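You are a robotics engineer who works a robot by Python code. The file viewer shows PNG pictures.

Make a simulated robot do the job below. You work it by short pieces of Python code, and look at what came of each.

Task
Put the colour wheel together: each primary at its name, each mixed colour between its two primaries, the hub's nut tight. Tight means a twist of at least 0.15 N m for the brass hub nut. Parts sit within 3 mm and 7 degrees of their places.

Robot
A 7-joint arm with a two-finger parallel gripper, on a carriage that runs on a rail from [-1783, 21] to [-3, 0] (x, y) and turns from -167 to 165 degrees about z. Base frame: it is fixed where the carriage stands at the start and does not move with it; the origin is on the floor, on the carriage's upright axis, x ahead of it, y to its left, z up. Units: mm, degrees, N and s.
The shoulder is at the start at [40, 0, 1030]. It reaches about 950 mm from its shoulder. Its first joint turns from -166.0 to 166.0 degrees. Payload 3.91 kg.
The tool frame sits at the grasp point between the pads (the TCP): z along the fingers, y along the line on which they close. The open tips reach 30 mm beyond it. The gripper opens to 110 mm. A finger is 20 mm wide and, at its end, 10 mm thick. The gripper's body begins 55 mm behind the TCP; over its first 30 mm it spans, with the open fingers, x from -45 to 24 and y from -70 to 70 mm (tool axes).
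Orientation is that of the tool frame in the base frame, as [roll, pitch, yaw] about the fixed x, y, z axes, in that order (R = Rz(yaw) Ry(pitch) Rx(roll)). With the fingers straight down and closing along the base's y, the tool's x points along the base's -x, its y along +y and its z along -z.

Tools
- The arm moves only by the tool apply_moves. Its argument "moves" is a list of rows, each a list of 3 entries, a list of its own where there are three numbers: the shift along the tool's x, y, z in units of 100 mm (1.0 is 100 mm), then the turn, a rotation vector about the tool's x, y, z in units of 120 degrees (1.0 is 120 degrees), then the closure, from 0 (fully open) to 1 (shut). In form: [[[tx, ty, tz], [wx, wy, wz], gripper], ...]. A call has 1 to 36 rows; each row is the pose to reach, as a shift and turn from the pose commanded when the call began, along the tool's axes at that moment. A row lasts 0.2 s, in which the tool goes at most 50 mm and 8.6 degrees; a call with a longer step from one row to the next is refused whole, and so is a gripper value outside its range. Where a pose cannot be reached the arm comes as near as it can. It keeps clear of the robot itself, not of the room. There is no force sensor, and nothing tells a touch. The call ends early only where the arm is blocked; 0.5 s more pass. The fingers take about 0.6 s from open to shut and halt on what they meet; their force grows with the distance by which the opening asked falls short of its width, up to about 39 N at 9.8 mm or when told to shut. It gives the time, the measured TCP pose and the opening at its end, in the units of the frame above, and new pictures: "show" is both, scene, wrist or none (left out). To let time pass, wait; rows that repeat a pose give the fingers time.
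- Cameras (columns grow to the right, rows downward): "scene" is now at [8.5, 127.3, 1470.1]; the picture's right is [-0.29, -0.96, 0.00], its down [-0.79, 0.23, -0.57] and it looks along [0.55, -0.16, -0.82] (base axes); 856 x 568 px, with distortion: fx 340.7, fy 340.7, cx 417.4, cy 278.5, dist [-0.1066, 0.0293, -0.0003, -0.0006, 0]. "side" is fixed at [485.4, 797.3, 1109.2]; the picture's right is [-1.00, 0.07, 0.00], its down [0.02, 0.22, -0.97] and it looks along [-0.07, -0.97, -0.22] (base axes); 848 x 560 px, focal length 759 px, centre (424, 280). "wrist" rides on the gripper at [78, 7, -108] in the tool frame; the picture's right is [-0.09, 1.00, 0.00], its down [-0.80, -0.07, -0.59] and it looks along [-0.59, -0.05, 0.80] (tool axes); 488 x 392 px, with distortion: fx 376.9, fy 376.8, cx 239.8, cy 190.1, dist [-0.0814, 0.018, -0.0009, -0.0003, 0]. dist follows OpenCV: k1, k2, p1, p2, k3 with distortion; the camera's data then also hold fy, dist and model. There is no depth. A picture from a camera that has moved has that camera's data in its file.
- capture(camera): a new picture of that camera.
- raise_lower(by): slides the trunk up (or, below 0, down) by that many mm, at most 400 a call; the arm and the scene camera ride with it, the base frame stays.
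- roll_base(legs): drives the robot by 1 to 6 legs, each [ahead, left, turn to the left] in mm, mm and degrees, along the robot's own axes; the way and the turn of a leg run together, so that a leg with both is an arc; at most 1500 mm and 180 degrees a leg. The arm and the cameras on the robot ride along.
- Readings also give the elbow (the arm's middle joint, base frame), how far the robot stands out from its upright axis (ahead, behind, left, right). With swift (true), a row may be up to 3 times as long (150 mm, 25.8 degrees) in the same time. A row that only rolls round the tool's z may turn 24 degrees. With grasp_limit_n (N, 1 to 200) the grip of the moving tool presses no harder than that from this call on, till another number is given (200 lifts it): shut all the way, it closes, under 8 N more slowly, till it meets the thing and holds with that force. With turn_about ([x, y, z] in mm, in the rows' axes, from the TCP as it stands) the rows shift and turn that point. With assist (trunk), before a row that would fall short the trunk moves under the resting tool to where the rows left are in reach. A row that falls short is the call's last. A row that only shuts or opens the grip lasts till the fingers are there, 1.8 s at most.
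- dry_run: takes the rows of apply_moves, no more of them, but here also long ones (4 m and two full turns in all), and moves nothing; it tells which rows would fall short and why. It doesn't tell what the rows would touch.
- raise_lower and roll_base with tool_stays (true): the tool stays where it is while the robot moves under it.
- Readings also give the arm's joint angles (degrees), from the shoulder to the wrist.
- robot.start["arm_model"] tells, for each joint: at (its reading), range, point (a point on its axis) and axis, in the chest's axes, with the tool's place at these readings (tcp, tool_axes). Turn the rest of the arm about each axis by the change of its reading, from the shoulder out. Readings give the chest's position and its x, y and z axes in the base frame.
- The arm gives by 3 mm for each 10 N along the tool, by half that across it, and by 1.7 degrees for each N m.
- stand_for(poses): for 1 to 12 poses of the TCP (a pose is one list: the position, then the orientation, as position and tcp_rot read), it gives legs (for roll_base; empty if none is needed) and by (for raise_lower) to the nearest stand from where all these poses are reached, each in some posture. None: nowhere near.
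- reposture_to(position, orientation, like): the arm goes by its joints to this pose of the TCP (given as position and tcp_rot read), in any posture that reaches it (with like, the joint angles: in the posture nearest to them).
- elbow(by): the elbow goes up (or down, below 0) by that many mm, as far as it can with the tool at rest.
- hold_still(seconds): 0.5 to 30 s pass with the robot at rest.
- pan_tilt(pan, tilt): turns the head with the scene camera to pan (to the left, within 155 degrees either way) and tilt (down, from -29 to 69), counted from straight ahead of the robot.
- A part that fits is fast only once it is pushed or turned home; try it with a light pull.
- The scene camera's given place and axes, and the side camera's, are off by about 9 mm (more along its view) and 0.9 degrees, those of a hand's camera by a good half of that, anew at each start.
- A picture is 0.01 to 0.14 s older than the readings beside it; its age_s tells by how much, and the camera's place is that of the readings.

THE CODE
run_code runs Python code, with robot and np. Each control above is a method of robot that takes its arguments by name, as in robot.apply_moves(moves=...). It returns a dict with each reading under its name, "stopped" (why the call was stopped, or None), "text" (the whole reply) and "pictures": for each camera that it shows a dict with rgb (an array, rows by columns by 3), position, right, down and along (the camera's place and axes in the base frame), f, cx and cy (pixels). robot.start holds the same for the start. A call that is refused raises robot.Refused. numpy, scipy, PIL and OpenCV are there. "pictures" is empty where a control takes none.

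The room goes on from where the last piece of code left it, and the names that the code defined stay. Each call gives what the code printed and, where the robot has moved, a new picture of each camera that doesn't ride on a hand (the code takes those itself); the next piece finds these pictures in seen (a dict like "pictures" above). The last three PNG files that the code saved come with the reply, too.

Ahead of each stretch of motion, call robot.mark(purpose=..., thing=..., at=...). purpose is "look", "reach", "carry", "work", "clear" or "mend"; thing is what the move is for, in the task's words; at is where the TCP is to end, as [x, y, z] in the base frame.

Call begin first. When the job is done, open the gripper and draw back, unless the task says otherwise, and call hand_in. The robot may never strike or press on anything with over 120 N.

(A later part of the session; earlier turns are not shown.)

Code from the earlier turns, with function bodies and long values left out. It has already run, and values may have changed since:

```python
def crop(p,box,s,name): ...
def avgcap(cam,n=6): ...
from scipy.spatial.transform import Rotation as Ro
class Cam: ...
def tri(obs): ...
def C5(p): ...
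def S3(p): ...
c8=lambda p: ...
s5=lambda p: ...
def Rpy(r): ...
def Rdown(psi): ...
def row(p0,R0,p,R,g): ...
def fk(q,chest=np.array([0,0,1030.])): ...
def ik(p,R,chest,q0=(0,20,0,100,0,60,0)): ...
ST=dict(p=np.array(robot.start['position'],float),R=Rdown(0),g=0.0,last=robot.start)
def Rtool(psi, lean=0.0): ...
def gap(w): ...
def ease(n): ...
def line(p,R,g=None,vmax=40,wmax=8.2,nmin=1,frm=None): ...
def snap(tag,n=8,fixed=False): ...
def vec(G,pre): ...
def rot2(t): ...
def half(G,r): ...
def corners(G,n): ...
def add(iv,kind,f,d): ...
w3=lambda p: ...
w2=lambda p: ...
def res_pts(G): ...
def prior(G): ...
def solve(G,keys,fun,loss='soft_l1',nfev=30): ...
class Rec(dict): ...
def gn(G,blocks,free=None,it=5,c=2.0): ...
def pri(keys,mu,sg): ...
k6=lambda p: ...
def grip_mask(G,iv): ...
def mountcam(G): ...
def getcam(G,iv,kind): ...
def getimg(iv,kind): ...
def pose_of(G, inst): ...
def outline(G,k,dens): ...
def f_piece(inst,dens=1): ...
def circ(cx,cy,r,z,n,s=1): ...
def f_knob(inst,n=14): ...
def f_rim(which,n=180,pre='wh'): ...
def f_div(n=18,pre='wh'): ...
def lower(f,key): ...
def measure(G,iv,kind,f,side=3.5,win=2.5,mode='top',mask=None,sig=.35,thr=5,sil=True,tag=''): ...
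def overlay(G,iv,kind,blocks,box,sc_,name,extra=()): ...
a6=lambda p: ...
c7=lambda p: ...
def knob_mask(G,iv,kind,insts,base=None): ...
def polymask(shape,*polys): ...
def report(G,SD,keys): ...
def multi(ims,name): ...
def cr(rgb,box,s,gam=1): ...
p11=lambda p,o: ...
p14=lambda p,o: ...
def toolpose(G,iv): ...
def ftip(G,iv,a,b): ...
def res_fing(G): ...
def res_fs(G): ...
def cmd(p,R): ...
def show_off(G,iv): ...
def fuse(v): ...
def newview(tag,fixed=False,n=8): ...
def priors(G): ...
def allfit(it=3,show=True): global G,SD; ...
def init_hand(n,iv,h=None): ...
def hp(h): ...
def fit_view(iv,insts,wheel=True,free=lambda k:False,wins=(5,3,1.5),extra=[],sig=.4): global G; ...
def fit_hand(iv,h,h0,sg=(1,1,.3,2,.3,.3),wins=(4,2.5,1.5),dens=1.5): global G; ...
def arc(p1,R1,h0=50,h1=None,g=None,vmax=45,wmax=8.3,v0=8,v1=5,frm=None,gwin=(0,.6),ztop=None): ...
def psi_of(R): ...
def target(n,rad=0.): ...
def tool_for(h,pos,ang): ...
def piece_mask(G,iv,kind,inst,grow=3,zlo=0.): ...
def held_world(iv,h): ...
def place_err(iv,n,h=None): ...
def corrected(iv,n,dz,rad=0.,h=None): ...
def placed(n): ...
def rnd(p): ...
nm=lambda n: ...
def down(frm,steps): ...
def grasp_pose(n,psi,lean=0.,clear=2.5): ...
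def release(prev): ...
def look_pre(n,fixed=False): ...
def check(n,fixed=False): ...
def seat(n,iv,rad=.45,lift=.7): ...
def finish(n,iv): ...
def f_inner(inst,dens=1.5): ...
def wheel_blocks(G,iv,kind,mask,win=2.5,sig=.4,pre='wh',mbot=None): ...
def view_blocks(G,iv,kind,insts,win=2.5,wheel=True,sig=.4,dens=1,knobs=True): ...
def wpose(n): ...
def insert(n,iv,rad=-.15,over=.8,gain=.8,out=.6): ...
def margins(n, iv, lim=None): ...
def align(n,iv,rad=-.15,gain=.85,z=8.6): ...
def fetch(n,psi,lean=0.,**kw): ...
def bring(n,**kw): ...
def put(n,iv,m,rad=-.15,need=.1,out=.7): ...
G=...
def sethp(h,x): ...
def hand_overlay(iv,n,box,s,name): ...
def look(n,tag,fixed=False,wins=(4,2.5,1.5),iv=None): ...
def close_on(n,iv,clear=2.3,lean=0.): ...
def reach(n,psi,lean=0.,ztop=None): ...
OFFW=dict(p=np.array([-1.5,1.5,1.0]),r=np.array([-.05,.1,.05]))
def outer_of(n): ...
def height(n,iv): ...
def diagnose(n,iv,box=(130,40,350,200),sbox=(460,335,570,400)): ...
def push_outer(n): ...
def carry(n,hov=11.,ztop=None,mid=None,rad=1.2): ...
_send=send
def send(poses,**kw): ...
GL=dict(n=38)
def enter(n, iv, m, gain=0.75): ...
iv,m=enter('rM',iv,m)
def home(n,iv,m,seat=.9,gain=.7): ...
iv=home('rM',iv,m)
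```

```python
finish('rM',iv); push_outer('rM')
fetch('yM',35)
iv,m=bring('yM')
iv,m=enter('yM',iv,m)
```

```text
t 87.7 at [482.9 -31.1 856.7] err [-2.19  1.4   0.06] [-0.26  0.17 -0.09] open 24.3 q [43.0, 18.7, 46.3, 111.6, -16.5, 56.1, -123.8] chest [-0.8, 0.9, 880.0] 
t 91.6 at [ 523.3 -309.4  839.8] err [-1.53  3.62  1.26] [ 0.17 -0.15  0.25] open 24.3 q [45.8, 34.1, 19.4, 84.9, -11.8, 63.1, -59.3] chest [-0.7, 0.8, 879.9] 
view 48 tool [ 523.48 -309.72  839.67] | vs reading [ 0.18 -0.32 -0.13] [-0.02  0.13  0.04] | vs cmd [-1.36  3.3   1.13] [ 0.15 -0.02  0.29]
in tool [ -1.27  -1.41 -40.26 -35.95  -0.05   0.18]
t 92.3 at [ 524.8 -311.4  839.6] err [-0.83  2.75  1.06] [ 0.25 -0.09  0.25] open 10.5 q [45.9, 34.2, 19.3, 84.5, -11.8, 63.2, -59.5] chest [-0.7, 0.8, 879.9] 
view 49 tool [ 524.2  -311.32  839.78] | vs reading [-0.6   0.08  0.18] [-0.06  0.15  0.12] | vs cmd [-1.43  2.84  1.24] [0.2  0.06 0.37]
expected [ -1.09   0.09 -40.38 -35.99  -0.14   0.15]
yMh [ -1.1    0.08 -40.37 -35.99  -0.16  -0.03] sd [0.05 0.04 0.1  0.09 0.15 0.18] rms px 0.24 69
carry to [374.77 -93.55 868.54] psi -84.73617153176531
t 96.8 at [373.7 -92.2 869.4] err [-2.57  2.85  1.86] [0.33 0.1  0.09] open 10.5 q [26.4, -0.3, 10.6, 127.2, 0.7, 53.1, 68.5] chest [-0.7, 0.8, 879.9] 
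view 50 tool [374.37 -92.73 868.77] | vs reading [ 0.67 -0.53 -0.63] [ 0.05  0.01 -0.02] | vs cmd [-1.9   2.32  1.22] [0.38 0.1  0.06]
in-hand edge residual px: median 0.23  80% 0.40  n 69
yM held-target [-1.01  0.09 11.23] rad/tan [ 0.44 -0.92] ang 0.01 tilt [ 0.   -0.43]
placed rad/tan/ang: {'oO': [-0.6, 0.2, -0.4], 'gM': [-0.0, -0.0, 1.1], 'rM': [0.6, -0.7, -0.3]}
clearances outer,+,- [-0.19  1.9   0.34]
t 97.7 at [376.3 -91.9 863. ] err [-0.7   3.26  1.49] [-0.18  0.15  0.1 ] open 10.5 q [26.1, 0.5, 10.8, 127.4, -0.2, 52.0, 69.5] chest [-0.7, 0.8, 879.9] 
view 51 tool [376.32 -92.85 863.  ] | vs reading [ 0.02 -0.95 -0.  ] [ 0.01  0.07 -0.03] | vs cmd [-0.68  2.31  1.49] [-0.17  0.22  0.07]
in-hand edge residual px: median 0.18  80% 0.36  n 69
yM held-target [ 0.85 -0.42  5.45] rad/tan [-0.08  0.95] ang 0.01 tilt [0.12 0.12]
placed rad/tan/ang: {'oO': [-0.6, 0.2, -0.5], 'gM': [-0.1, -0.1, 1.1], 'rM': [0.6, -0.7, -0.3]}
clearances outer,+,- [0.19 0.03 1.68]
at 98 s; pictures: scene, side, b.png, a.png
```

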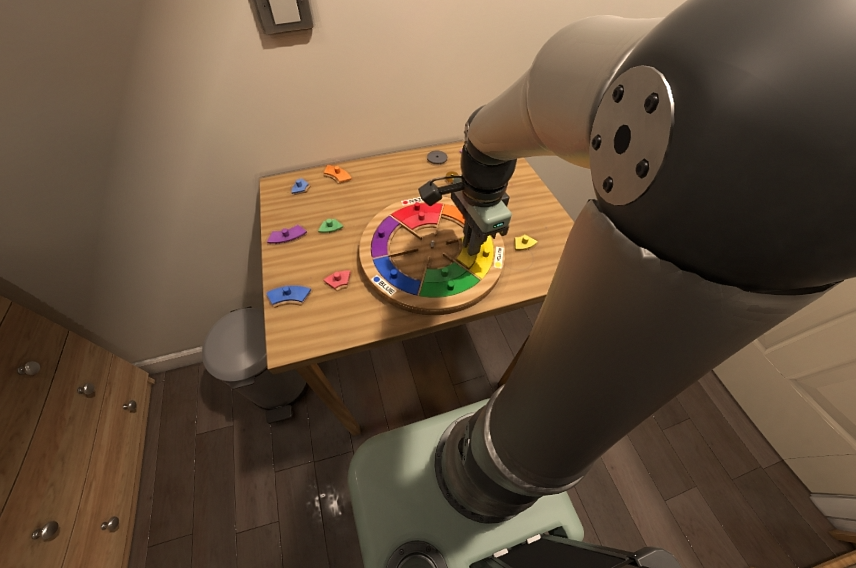

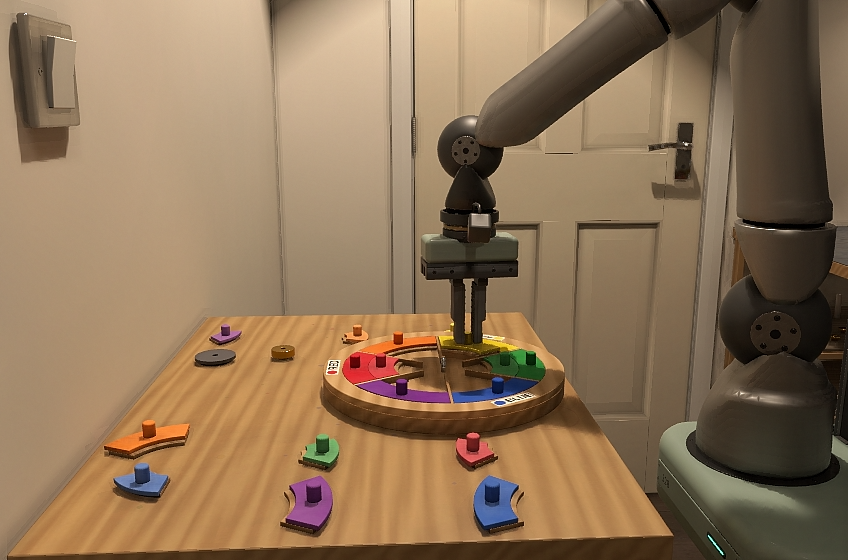

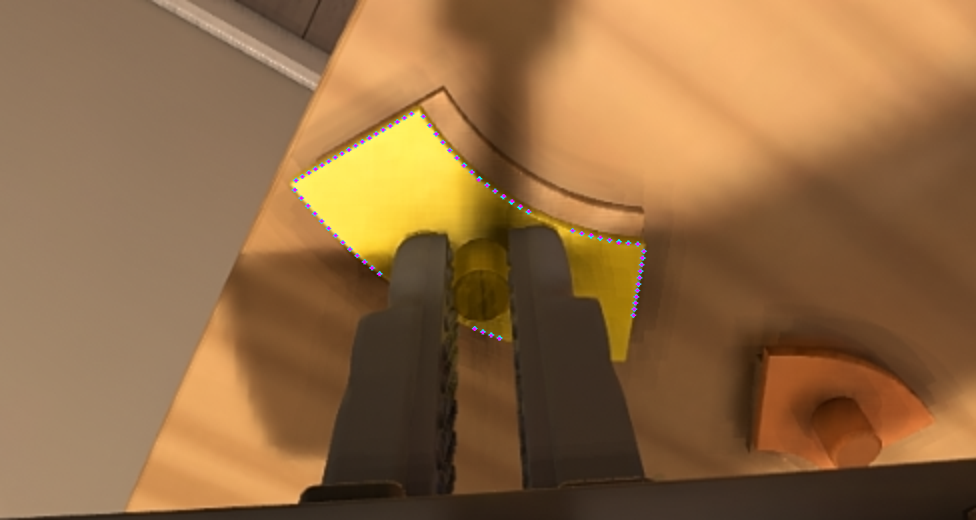

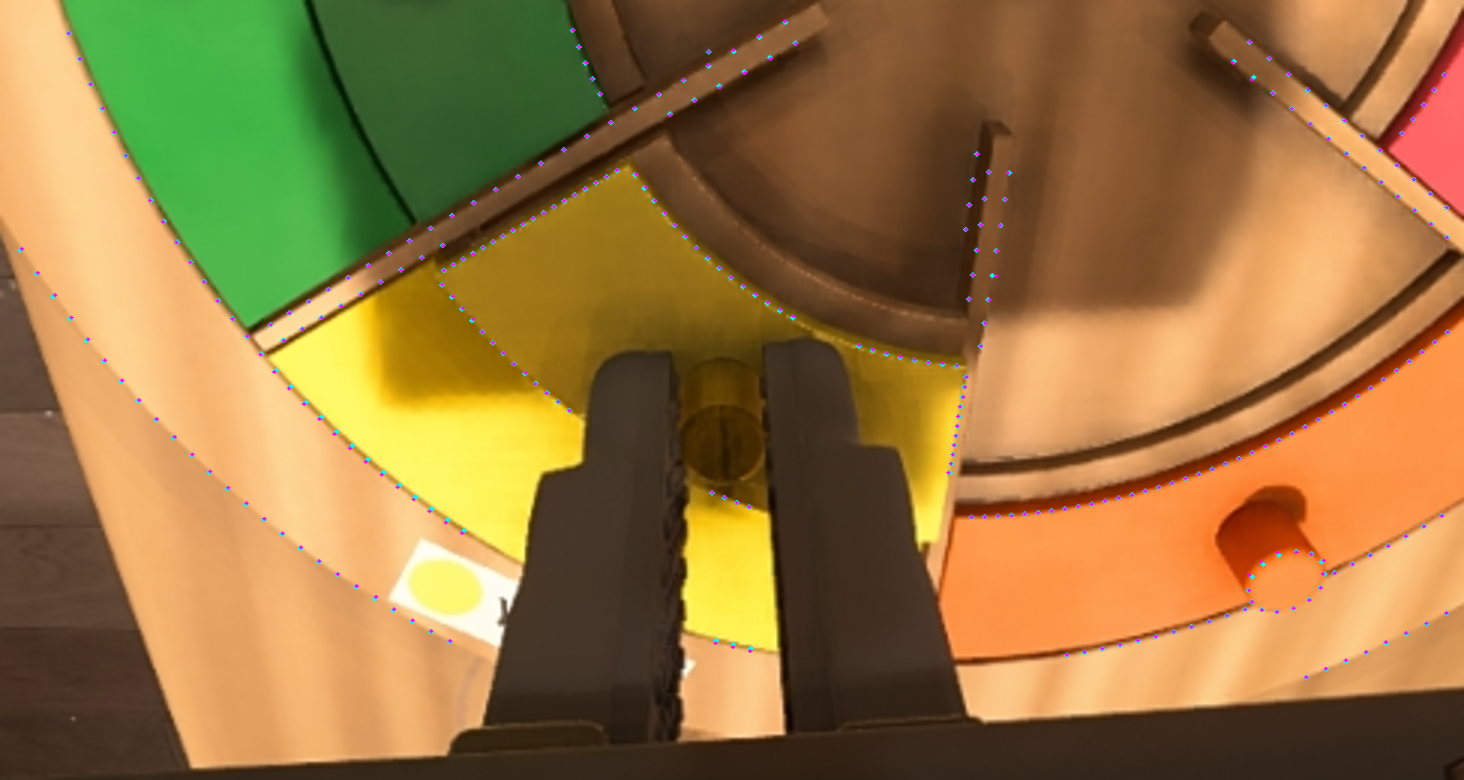

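```python
def shrink(d):
    L=np.linalg.norm(d); return d*(max(.5*L,L-.6)/max(L,1e-9))
def align(n,iv,rad=-.15,gain=None,z=8.6):
    p,R=corrected(iv,n,z,rad); p0=ST['p']; p[:2]=p0[:2]+shrink((p-p0)[:2]); p[2]=min(p[2],p0[2])
    send([(p,R,1.)]); iv=look(n,n+' rim'); return iv,margins(n,iv)
def enter(n,iv,m):
    rin=max(min(wpose(outer_of(n))[0]-.1,-.0),-1.3)
    if m[1:].min()<-.4: iv,m=align(n,iv,1.2,z=9.)
    p0=ST['p'].copy(); pa,R=corrected(iv,n,8.5,1.1); pb,_=corrected(iv,n,6.6,.9); pc,_=corrected(iv,n,5.2,max(rin,-.5)+.3)
    a=np.radians(target(n)[1]); tv=np.array([-np.sin(a),np.cos(a)]); d=((pa-p0)[:2]@tv)*tv; off=d-shrink(d)
    for q in (pa,pb,pc): q[:2]-=off
    pa[2]=min(pa[2],p0[2])
    send([(pa,R,1.),(pb,R,1.),(pc,R,1.)])
    iv=look(n,n+' in'); return iv,margins(n,iv)
def home(n,iv,m,seat=.9):
    rin=max(min(wpose(outer_of(n))[0]-.15,-.1),-1.35)
    for k in range(3):
        if m[0]>0.05: break
        iv,m=align(n,iv,rin,z=4.9)
    p0=ST['p'].copy(); pa,R=corrected(iv,n,2.5,rin); pb,_=corrected(iv,n,1.2,seat); pc,_=corrected(iv,n,-.6,seat)
    d=(pa-p0)[:2]; off=d-shrink(d)
    for q in (pa,pb,pc): q[:2]-=off
    send([(np.r_[pa[:2],min(p0[2],pa[2]+2)],R,1.),(pa,R,1.),(pb,R,1.),(pc,R,1.)])
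    iv=check(n); print('height %.2f'%height(n,iv))
    return iv
iv=home('yM',iv,m)
```

```text
t 98.6 at [375.7 -93.9 857.2] err [-0.39  1.87  1.74] [-0.08  0.16  0.11] open 10.5 q [26.2, 0.9, 10.7, 128.0, -0.1, 51.1, 69.2] chest [-0.6, 0.9, 879.9] 
view 52 tool [375.56 -93.31 857.43] | vs reading [-0.14  0.59  0.23] [0.1  0.05 0.02] | vs cmd [-0.53  2.46  1.97] [0.02 0.21 0.13]
yM held-target [ 0.1  -0.74 -0.11] rad/tan [0.58 0.46] ang 0.05 tilt [ 0.11 -0.07]
height -0.11
at 99 s; pictures: scene, side, a.png
```

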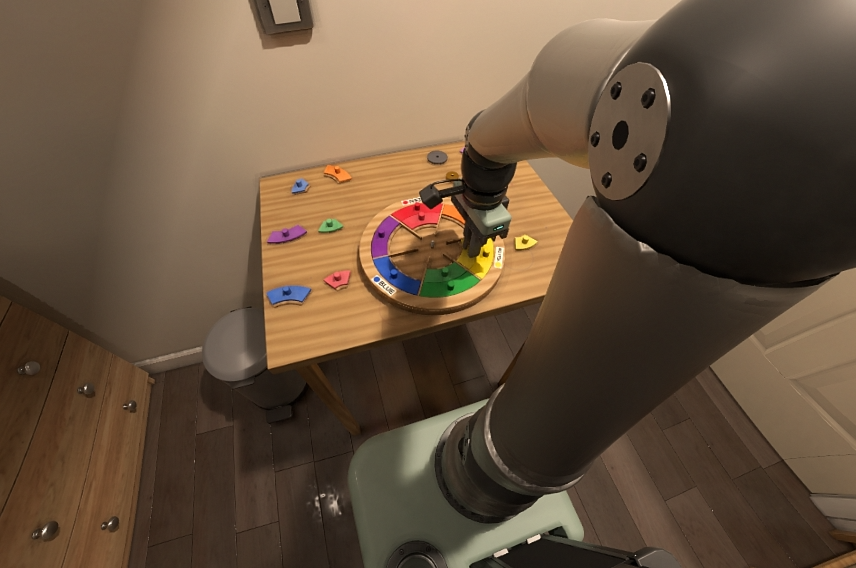

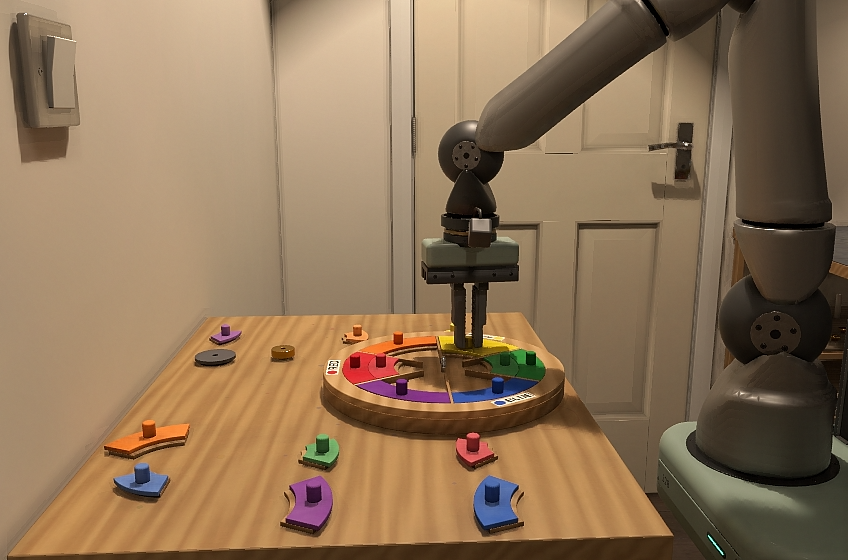

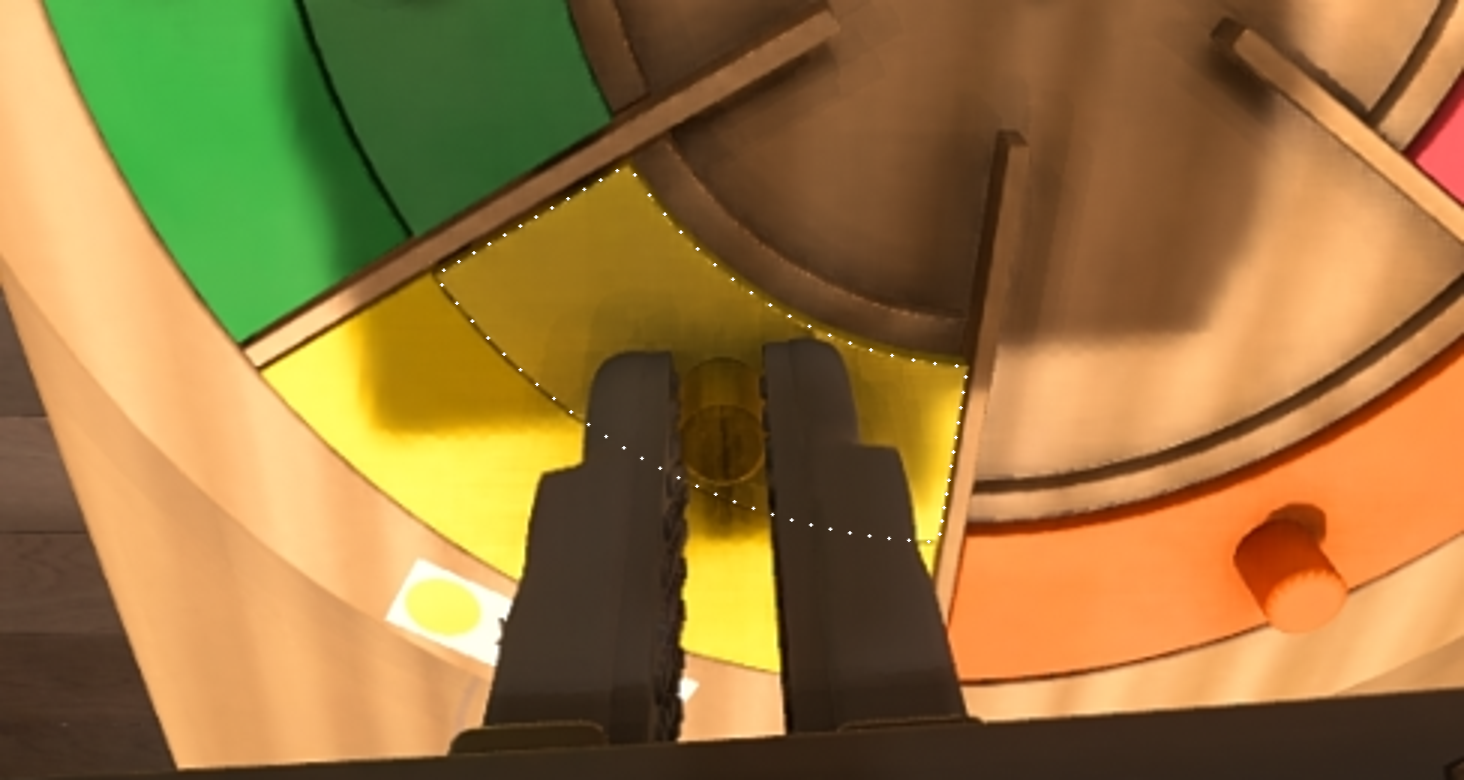

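```python
finish('yM',iv); push_outer('yM')
OFF=dict(p=np.array([-1.5,2.0,1.1]),r=np.array([0,.1,.1]))
OFFW=dict(p=np.array([-1.5,2.1,1.0]),r=np.array([0,.1,.05]))
fetch('bM',-42)
iv,m=bring('bM')
iv,m=enter('bM',iv,m)
```

```text
t 99.2 at [374.8 -93.2 856.1] err [-1.29  2.57  0.64] [-0.07  0.06  0.11] open 24.4 q [26.2, 1.0, 10.6, 128.1, -0.1, 50.9, 69.2] chest [-0.7, 0.8, 879.9] 
t 102.3 at [396.4 247.3 840.4] err [-2.56  2.01  1.96] [-0.14  0.09 -0.3 ] open 24.4 q [-2.9, 16.8, 36.9, 114.5, -12.7, 52.7, 88.7] chest [-0.7, 0.8, 879.9] 
view 53 tool [396.73 246.59 840.57] | vs reading [ 0.33 -0.71  0.17] [ 0.08 -0.01  0.13] | vs cmd [-2.23  1.29  2.13] [-0.06  0.08 -0.17]
in tool [ -0.09   1.11 -41.17  31.27   0.03   0.05]
t 102.9 at [396.3 247.3 840.5] err [-2.66  2.01  2.06] [-0.14  0.09 -0.3 ] open 10.6 q [-2.9, 16.8, 36.9, 114.5, -12.7, 52.7, 88.7] chest [-0.7, 0.8, 879.9] 
view 54 tool [396.69 246.54 840.58] | vs reading [ 0.39 -0.76  0.08] [ 0.07 -0.04  0.14] | vs cmd [-2.27  1.25  2.14] [-0.07  0.06 -0.16]
expected [ -0.05  -0.06 -41.18  30.93   0.03   0.08]
bMh [ -0.07  -0.05 -41.16  30.94   0.03   0.16] sd [0.05 0.04 0.11 0.1  0.15 0.18] rms px 0.21 63
carry to [376.34  33.14 869.33] psi 88.32934723409612
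t 107.8 at [375.9  31.4 869.3] err [-1.94  0.36  0.97] [-0.05  0.23  0.12] open 10.6 q [20.9, -1.8, 25.9, 128.5, 1.1, 53.2, -84.1] chest [-0.7, 0.8, 879.9] 
view 55 tool [376.47  31.91 869.28] | vs reading [ 0.57  0.51 -0.02] [0.02 0.04 0.02] | vs cmd [-1.37  0.87  0.94] [-0.03  0.28  0.14]
in-hand edge residual px: median 0.12  80% 0.19  n 61
bM held-target [-0.58 -0.2  10.94] rad/tan [0.11 0.61] ang 0.09 tilt [0.18 0.03]
placed rad/tan/ang: {'pO': [-1.1, 0.1, -0.1], 'gM': [-0.2, -0.0, 1.1], 'rM': [0.6, -0.7, -0.3]}
clearances outer,+,- [-0.53  0.39  1.46]
t 108.6 at [377.5  33.7 864.6] err [-0.76  2.78  2.01] [-0.05  0.23  0.31] open 10.6 q [20.7, -1.0, 26.1, 128.8, 0.7, 52.2, -83.5] chest [-0.6, 0.8, 879.9] 
view 56 tool [377.79  33.04 863.59] | vs reading [ 0.29 -0.66 -1.01] [-0.05 -0.   -0.03] | vs cmd [-0.47  2.12  1.  ] [-0.1   0.23  0.28]
in-hand edge residual px: median 0.11  80% 0.19  n 62
bM held-target [0.77 0.87 5.26] rad/tan [ 0.38 -1.1 ] ang 0.14 tilt [0.13 0.1 ]
placed rad/tan/ang: {'pO': [-1.1, 0.1, -0.0], 'gM': [-0.2, -0.0, 1.0], 'rM': [0.7, -0.7, -0.3]}
clearances outer,+,- [-0.51  1.99  0.12]
at 109 s; pictures: scene, side, b.png, a.png
```

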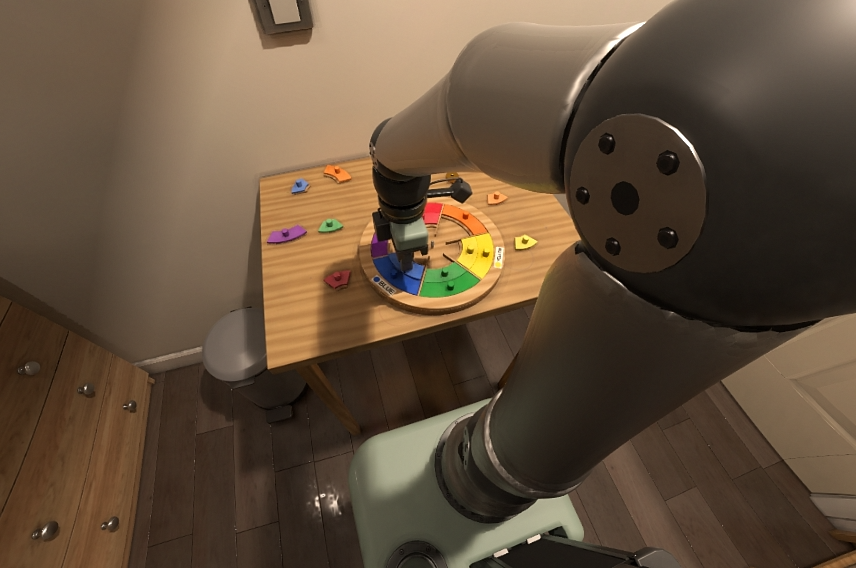

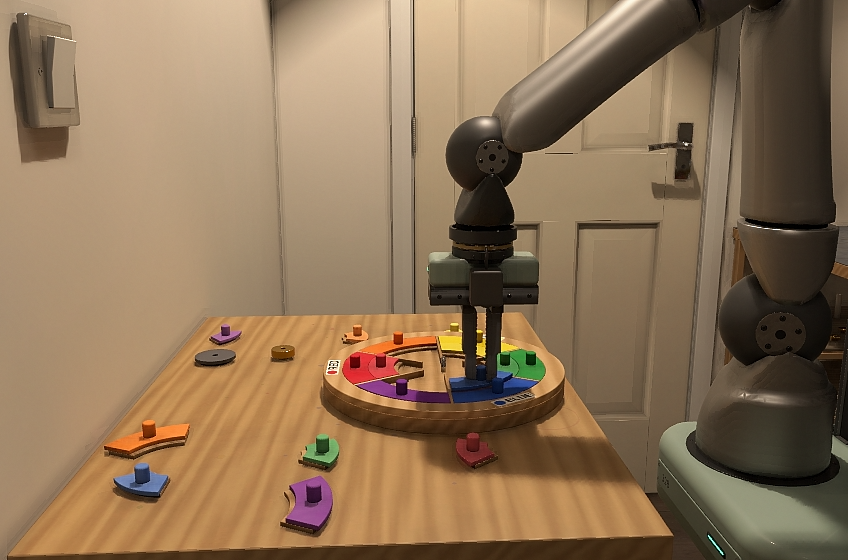

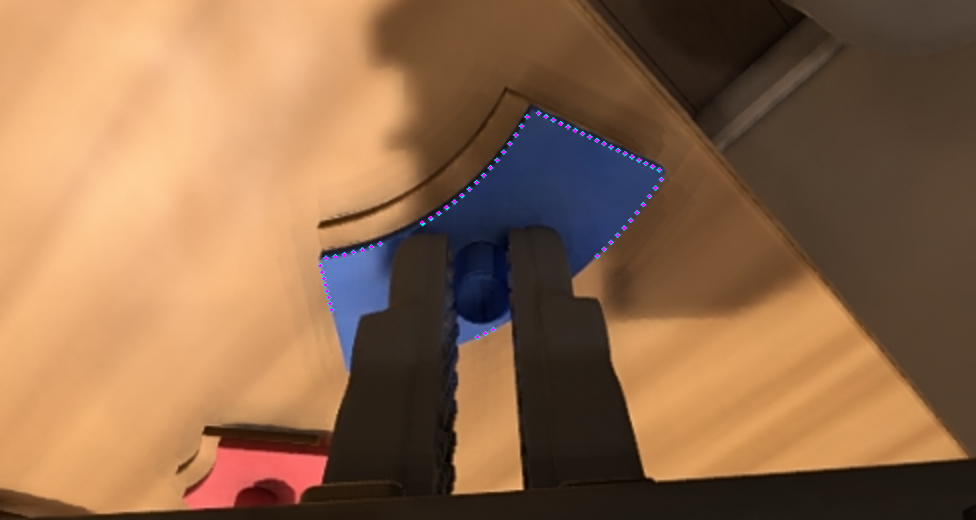

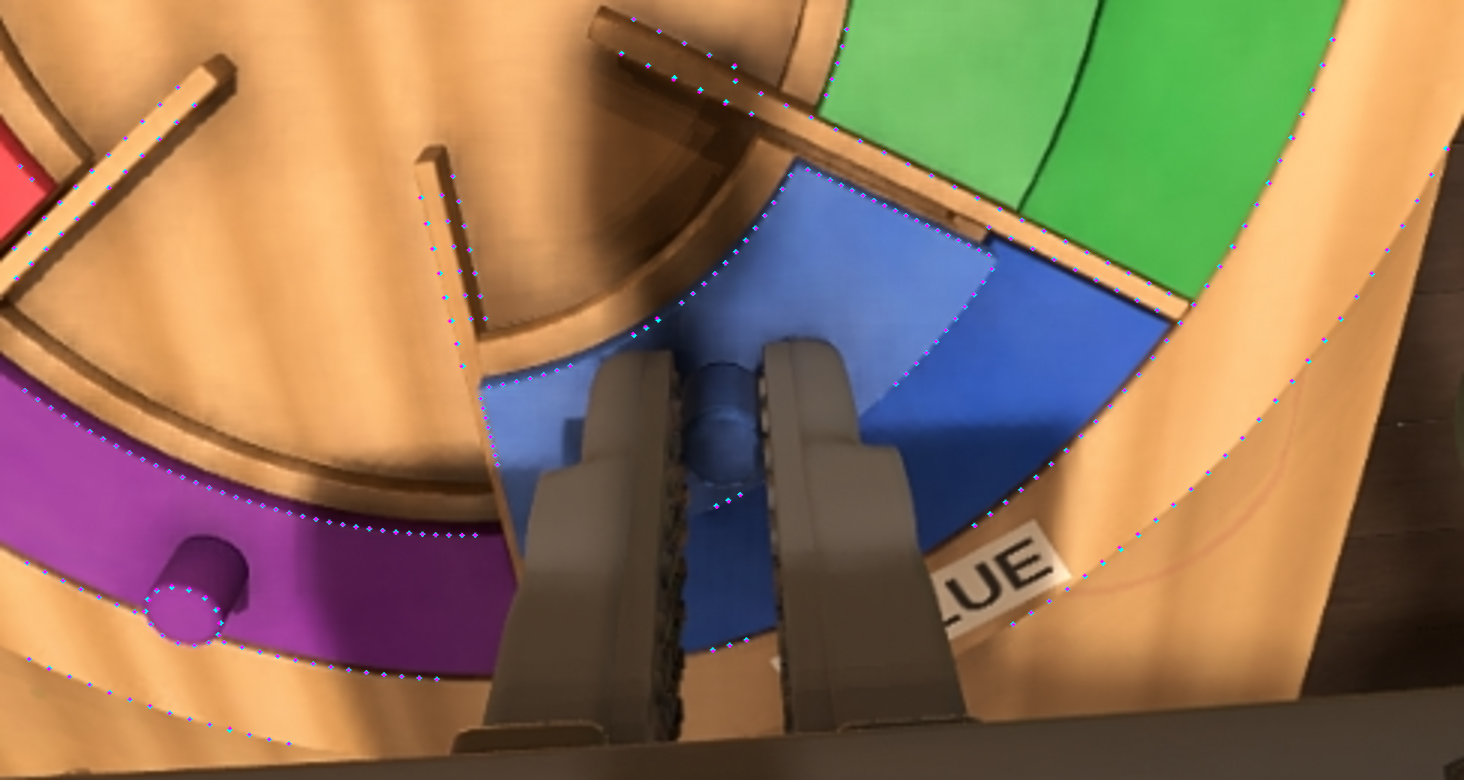

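```python
iv=home('bM',iv,m)
```

```text
t 109.0 at [375.9  32.4 863.3] err [-2.09  2.34  1.07] [-0.15  0.24  0.05] open 10.6 q [20.8, -1.0, 26.0, 128.8, 0.7, 52.1, -83.3] chest [-0.7, 0.8, 879.9] 
view 57 tool [377.45  32.14 863.61] | vs reading [ 1.55 -0.26  0.31] [ 0.09 -0.04  0.06] | vs cmd [-0.54  2.08  1.38] [-0.06  0.19  0.11]
in-hand edge residual px: median 0.12  80% 0.22  n 62
bM held-target [0.45 0.01 5.28] rad/tan [-0.22 -0.4 ] ang -0.17 tilt [0.09 0.06]
placed rad/tan/ang: {'pO': [-1.1, 0.0, -0.0], 'gM': [-0.2, -0.0, 1.0], 'rM': [0.6, -0.7, -0.3]}
clearances outer,+,- [0.08 1.13 0.37]
t 110.1 at [375.8  32.2 858.5] err [-1.36  1.07  2.15] [-0.06  0.03 -0.32] open 10.6 q [20.7, -0.8, 26.0, 129.6, 0.5, 51.0, -82.9] chest [-0.6, 0.7, 879.9] 
view 58 tool [376.22  32.24 858.13] | vs reading [ 0.42  0.04 -0.37] [-0.04  0.06  0.11] | vs cmd [-0.95  1.12  1.78] [-0.1   0.09 -0.2 ]
bM held-target [-0.71  0.07 -0.2 ] rad/tan [0.41 0.58] ang -0.32 tilt [-0.01  0.1 ]
height -0.20
at 110 s; pictures: scene, side, a.png
```

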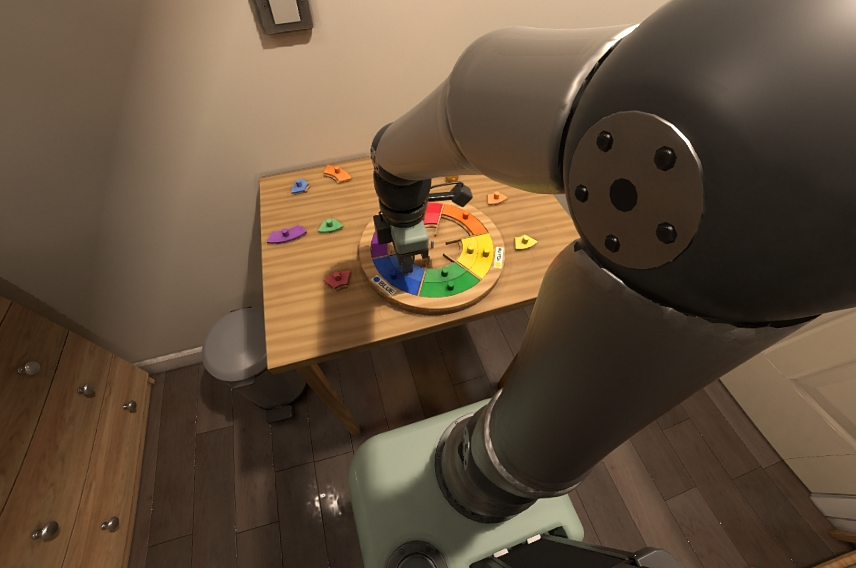

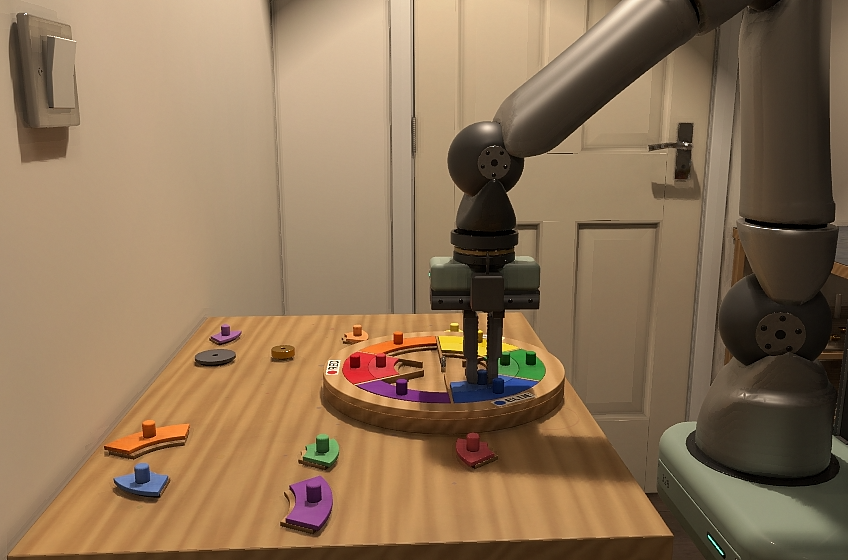

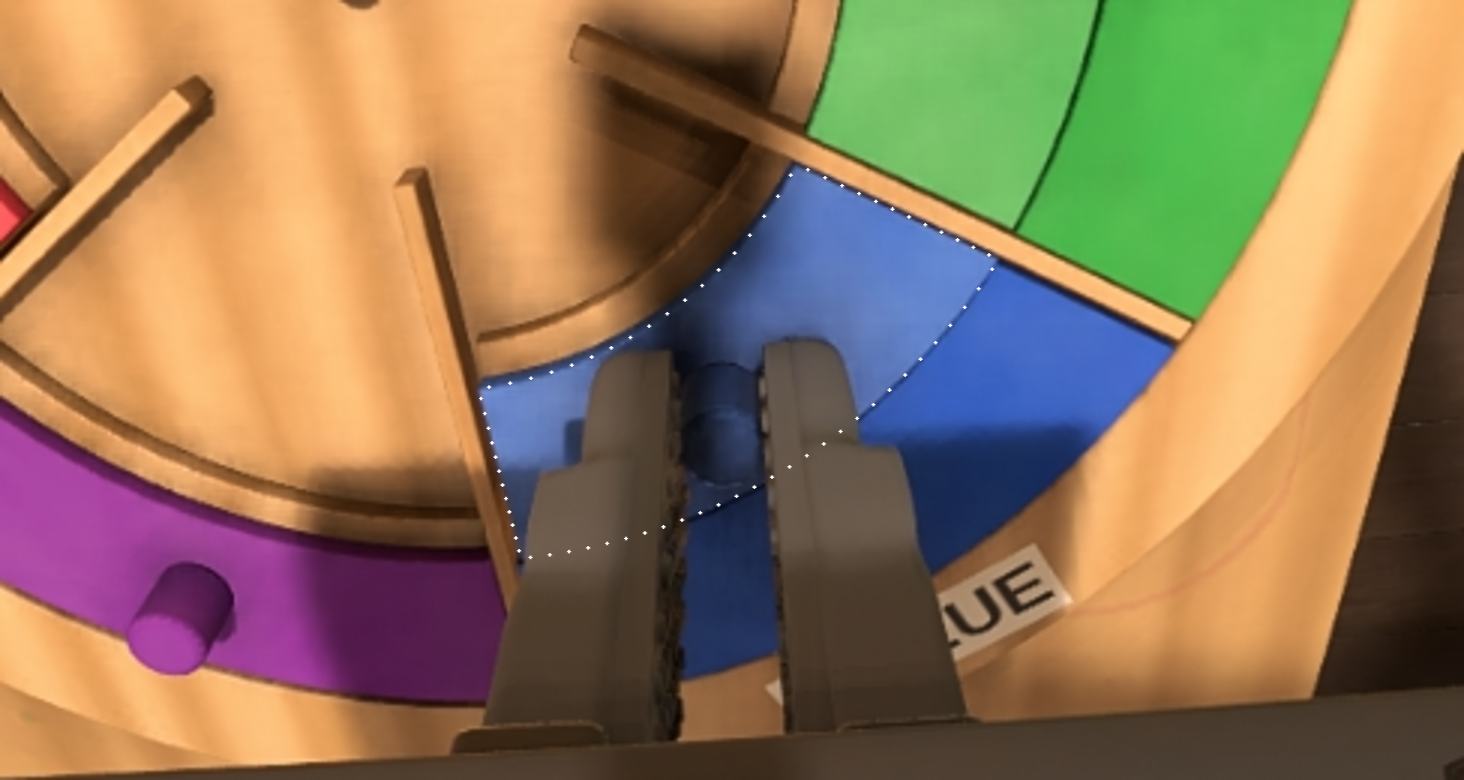

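```python
finish('bM',iv); push_outer('bM')
fetch('pM',35)
OFFW=dict(p=np.array([-1.5,1.7,1.2]),r=np.array([0,.1,.05]))
iv,m=bring('pM',rad=.8)
iv,m=enter('pM',iv,m)
```

```text
t 110.7 at [374.8  33.9 858.4] err [-2.36  2.77  2.05] [-0.06  0.03 -0.32] open 23.5 q [20.6, -0.9, 26.1, 129.7, 0.5, 51.0, -82.7] chest [-0.7, 0.8, 879.9] 
t 113.6 at [540.5 238.  839.7] err [-1.3   1.71  1.26] [ 0.03  0.24 -0.1 ] open 23.5 q [-6.0, 32.6, 27.9, 89.5, -16.6, 62.1, 3.1] chest [-0.6, 0.9, 879.8] 
view 59 tool [540.46 238.91 839.71] | vs reading [-0.04  0.91  0.01] [-0.04  0.02  0.11] | vs cmd [-1.34  2.62  1.27] [-0.02  0.25  0.01]
in tool [ -0.5   -0.53 -40.3  148.09  -0.08  -0.14]
t 114.2 at [540.4 237.9 839.9] err [-1.4   1.61  1.46] [-0.06  0.18 -0.1 ] open 10.6 q [-6.0, 32.6, 27.9, 89.5, -16.7, 62.1, 3.2] chest [-0.7, 0.8, 879.8] 
view 60 tool [540.59 238.8  839.39] | vs reading [ 0.19  0.9  -0.51] [-0.01  0.01  0.11] | vs cmd [-1.2   2.51  0.95] [-0.07  0.19  0.01]
expected [ -0.53   0.09 -39.99 148.03   0.01  -0.12]
pMh [ -0.53   0.06 -40.02 148.04   0.07  -0.11] sd [0.06 0.05 0.13 0.13 0.18 0.18] rms px 0.24 57
carry to [448.7   31.3  868.19] psi -88.76408868780041
t 118.7 at [447.9  32.9 867.6] err [-2.3   3.3   0.61] [ 0.09 -0.17  0.21] open 10.6 q [-0.6, 8.4, 4.2, 116.7, -0.5, 54.8, 93.6] chest [-0.7, 0.8, 879.8] 
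view 61 tool [448.7   32.58 868.78] | vs reading [ 0.8  -0.32  1.18] [-0.02 -0.03  0.05] | vs cmd [-1.5   2.98  1.79] [ 0.08 -0.2   0.27]
in-hand edge residual px: median 0.26  80% 0.58  n 54
pM held-target [ 0.62  2.02 11.59] rad/tan [2.05 0.5 ] ang 0.22 tilt [-0.3  -0.08]
placed rad/tan/ang: {'gM': [-0.0, 0.0, 0.9], 'bM': [0.3, 0.8, -0.1]}
clearances outer,+,- [-2.82  1.39  2.35]
t 119.5 at [448.3  29.  862.1] err [-0.96  1.47  1.5 ] [ 0.19 -0.07  0.13] open 10.6 q [-0.3, 8.8, 4.0, 117.4, -0.4, 53.6, 93.4] chest [-0.7, 0.9, 879.8] 
view 62 tool [447.99  29.51 862.  ] | vs reading [-0.31  0.51 -0.1 ] [-0.   -0.11 -0.02] | vs cmd [-1.27  1.97  1.4 ] [ 0.19 -0.17  0.11]
in-hand edge residual px: median 0.20  80% 0.41  n 55
pM held-target [-0.11 -0.97  4.81] rad/tan [-0.89 -0.41] ang -0.16 tilt [-0.27 -0.19]
placed rad/tan/ang: {'gM': [0.0, 0.1, 0.7], 'bM': [0.3, 0.8, -0.1]}
clearances outer,+,- [0.04 0.78 0.03]
at 120 s; pictures: scene, side, b.png, a.png
```

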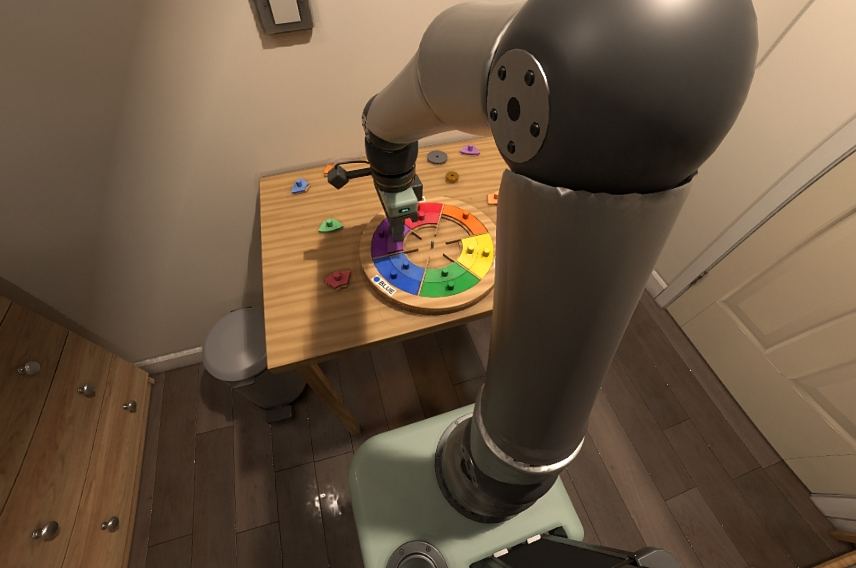

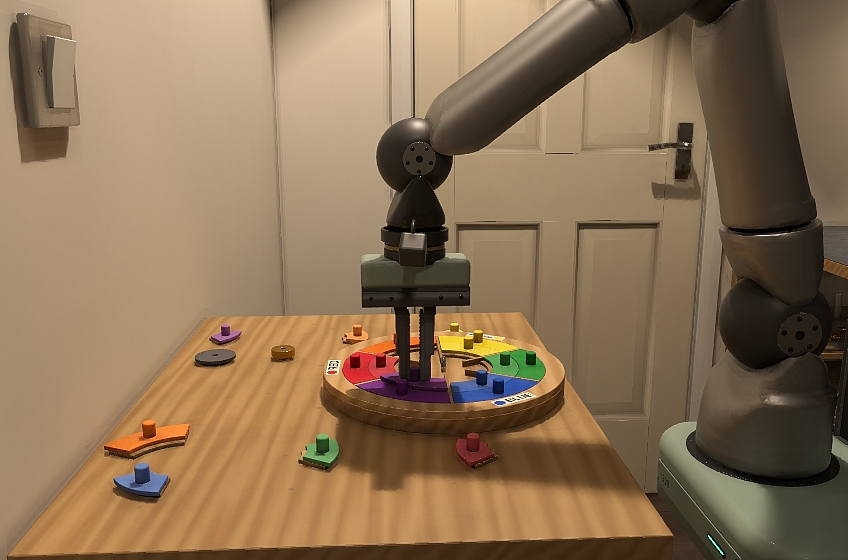

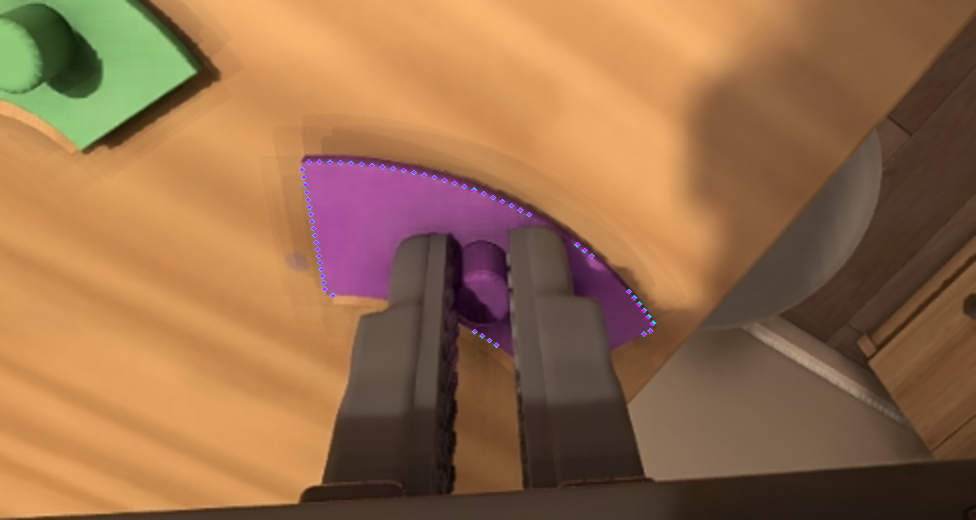

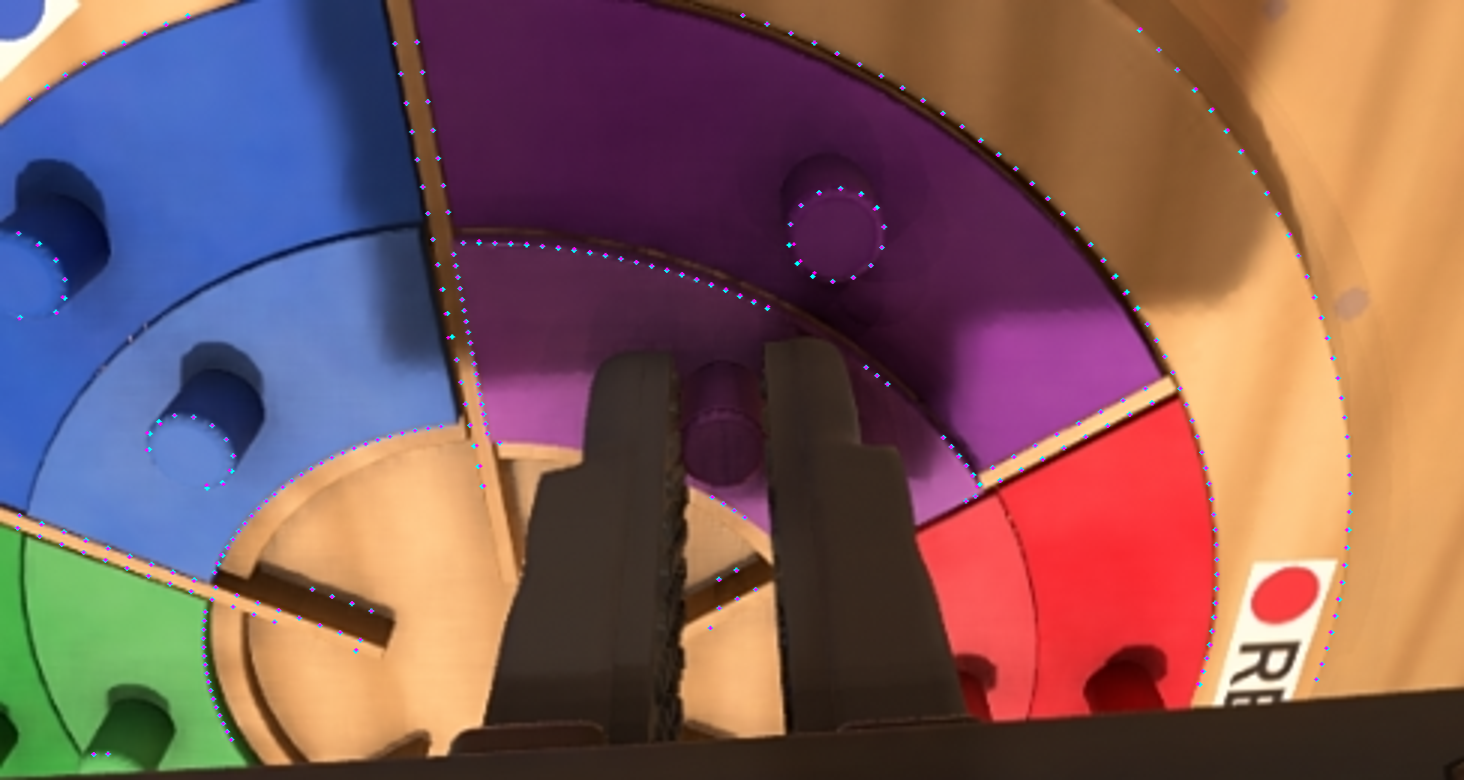

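```python
p0=ST['p'].copy(); pa,R=corrected(iv,'pM',2.6,-1.25); d=(pa-p0)[:2]; pa[:2]=p0[:2]+.75*d
send([(np.r_[pa[:2],p0[2]-.6],R,1.),(pa,R,1.)])
iv=look('pM','pM in2'); m=margins('pM',iv)
```

```text
t 120.2 at [447.4  30.1 860.2] err [-1.46  2.64  1.81] [ 0.09 -0.17 -0.13] open 10.6 q [-0.4, 8.8, 4.0, 117.8, -0.6, 53.2, 93.7] chest [-0.5, 0.8, 879.8] 
view 63 tool [447.39  29.59 860.43] | vs reading [-0.01 -0.51  0.23] [-0.05 -0.12 -0.04] | vs cmd [-1.47  2.13  2.05] [ 0.04 -0.29 -0.17]
in-hand edge residual px: median 0.19  80% 0.34  n 55
pM held-target [-0.62 -0.99  3.24] rad/tan [-1.17  0.03] ang -0.28 tilt [-0.39 -0.04]
placed rad/tan/ang: {'gM': [0.1, 0.1, 0.7], 'bM': [0.3, 0.9, -0.0]}
clearances outer,+,- [0.05 0.25 0.23]
at 120 s; pictures: scene, side, a.png
```

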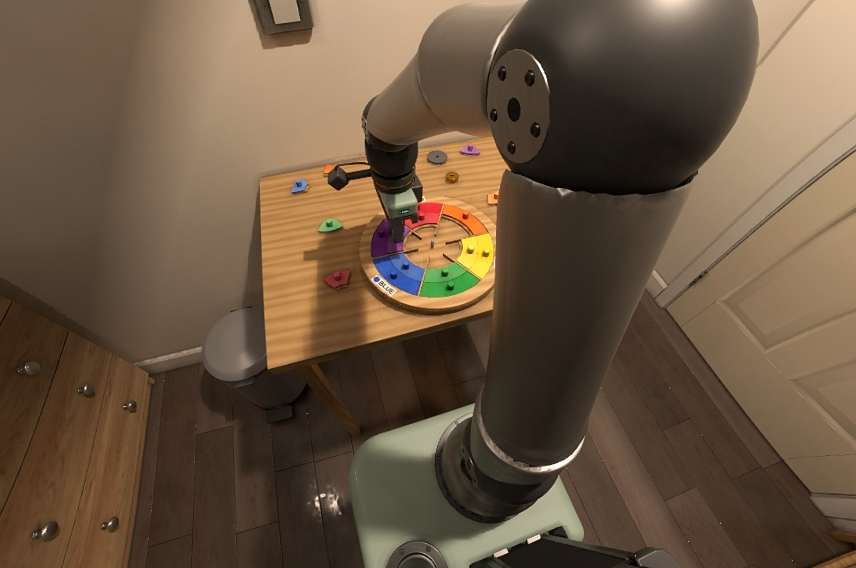

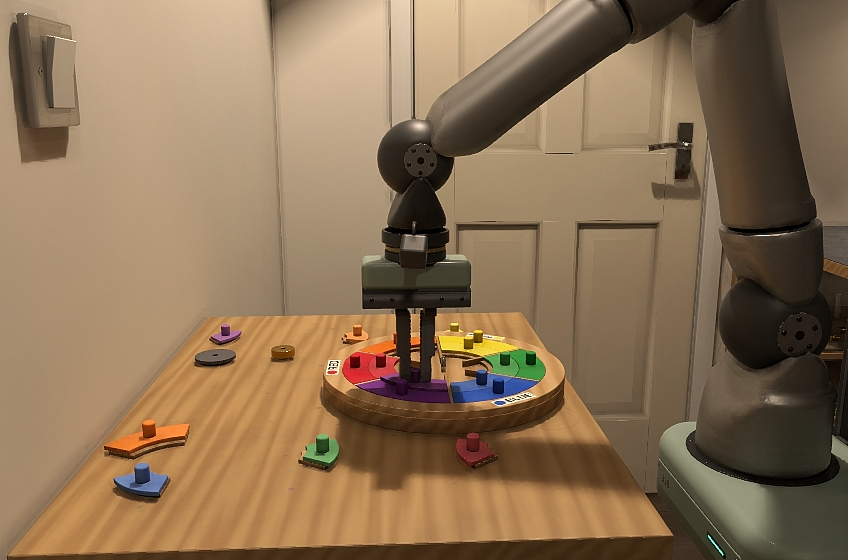

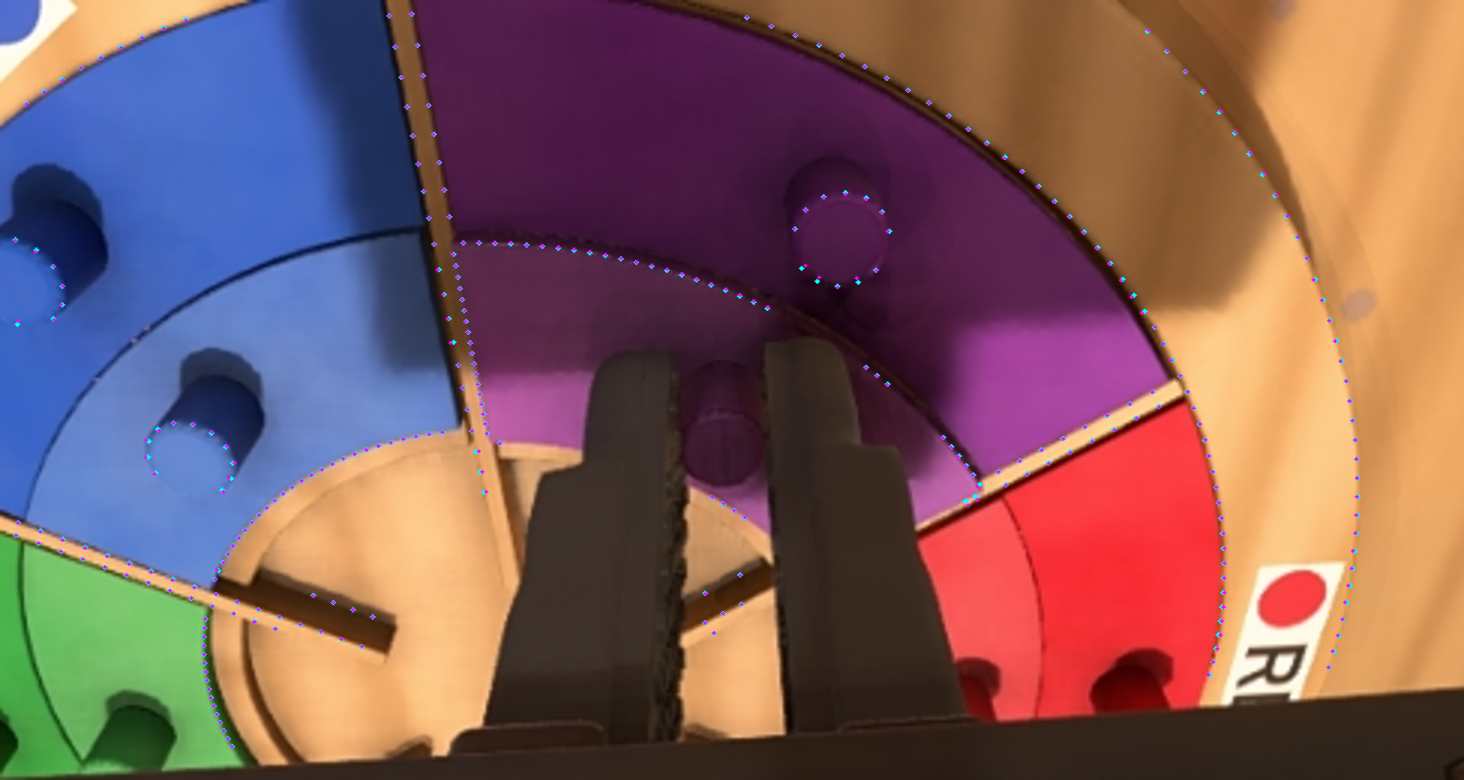

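```python
p0=ST['p'].copy(); pa,R=corrected(iv,'pM',1.8,-1.1); pb,_=corrected(iv,'pM',1.0,.9); pc,_=corrected(iv,'pM',-.6,.9)
send([(pa,R,1.),(pb,R,1.),(pc,R,1.)])
iv=check('pM')
```

```text
t 121.0 at [448.6  30.8 856.7] err [-1.35  1.58  2.15] [0.08 0.13 0.1 ] open 10.6 q [-0.5, 9.4, 4.1, 117.6, -0.6, 53.2, 93.4] chest [-0.9, 0.8, 879.8] 
view 64 tool [447.74  30.58 857.25] | vs reading [-0.86 -0.22  0.55] [-0.05 -0.01 -0.06] | vs cmd [-2.21  1.35  2.71] [0.04 0.12 0.04]
pM held-target [-0.57 -0.01  0.06] rad/tan [-0.3   0.49] ang 0.21 tilt [ 0.02 -0.04]
at 121 s; pictures: scene, side, a.png
```

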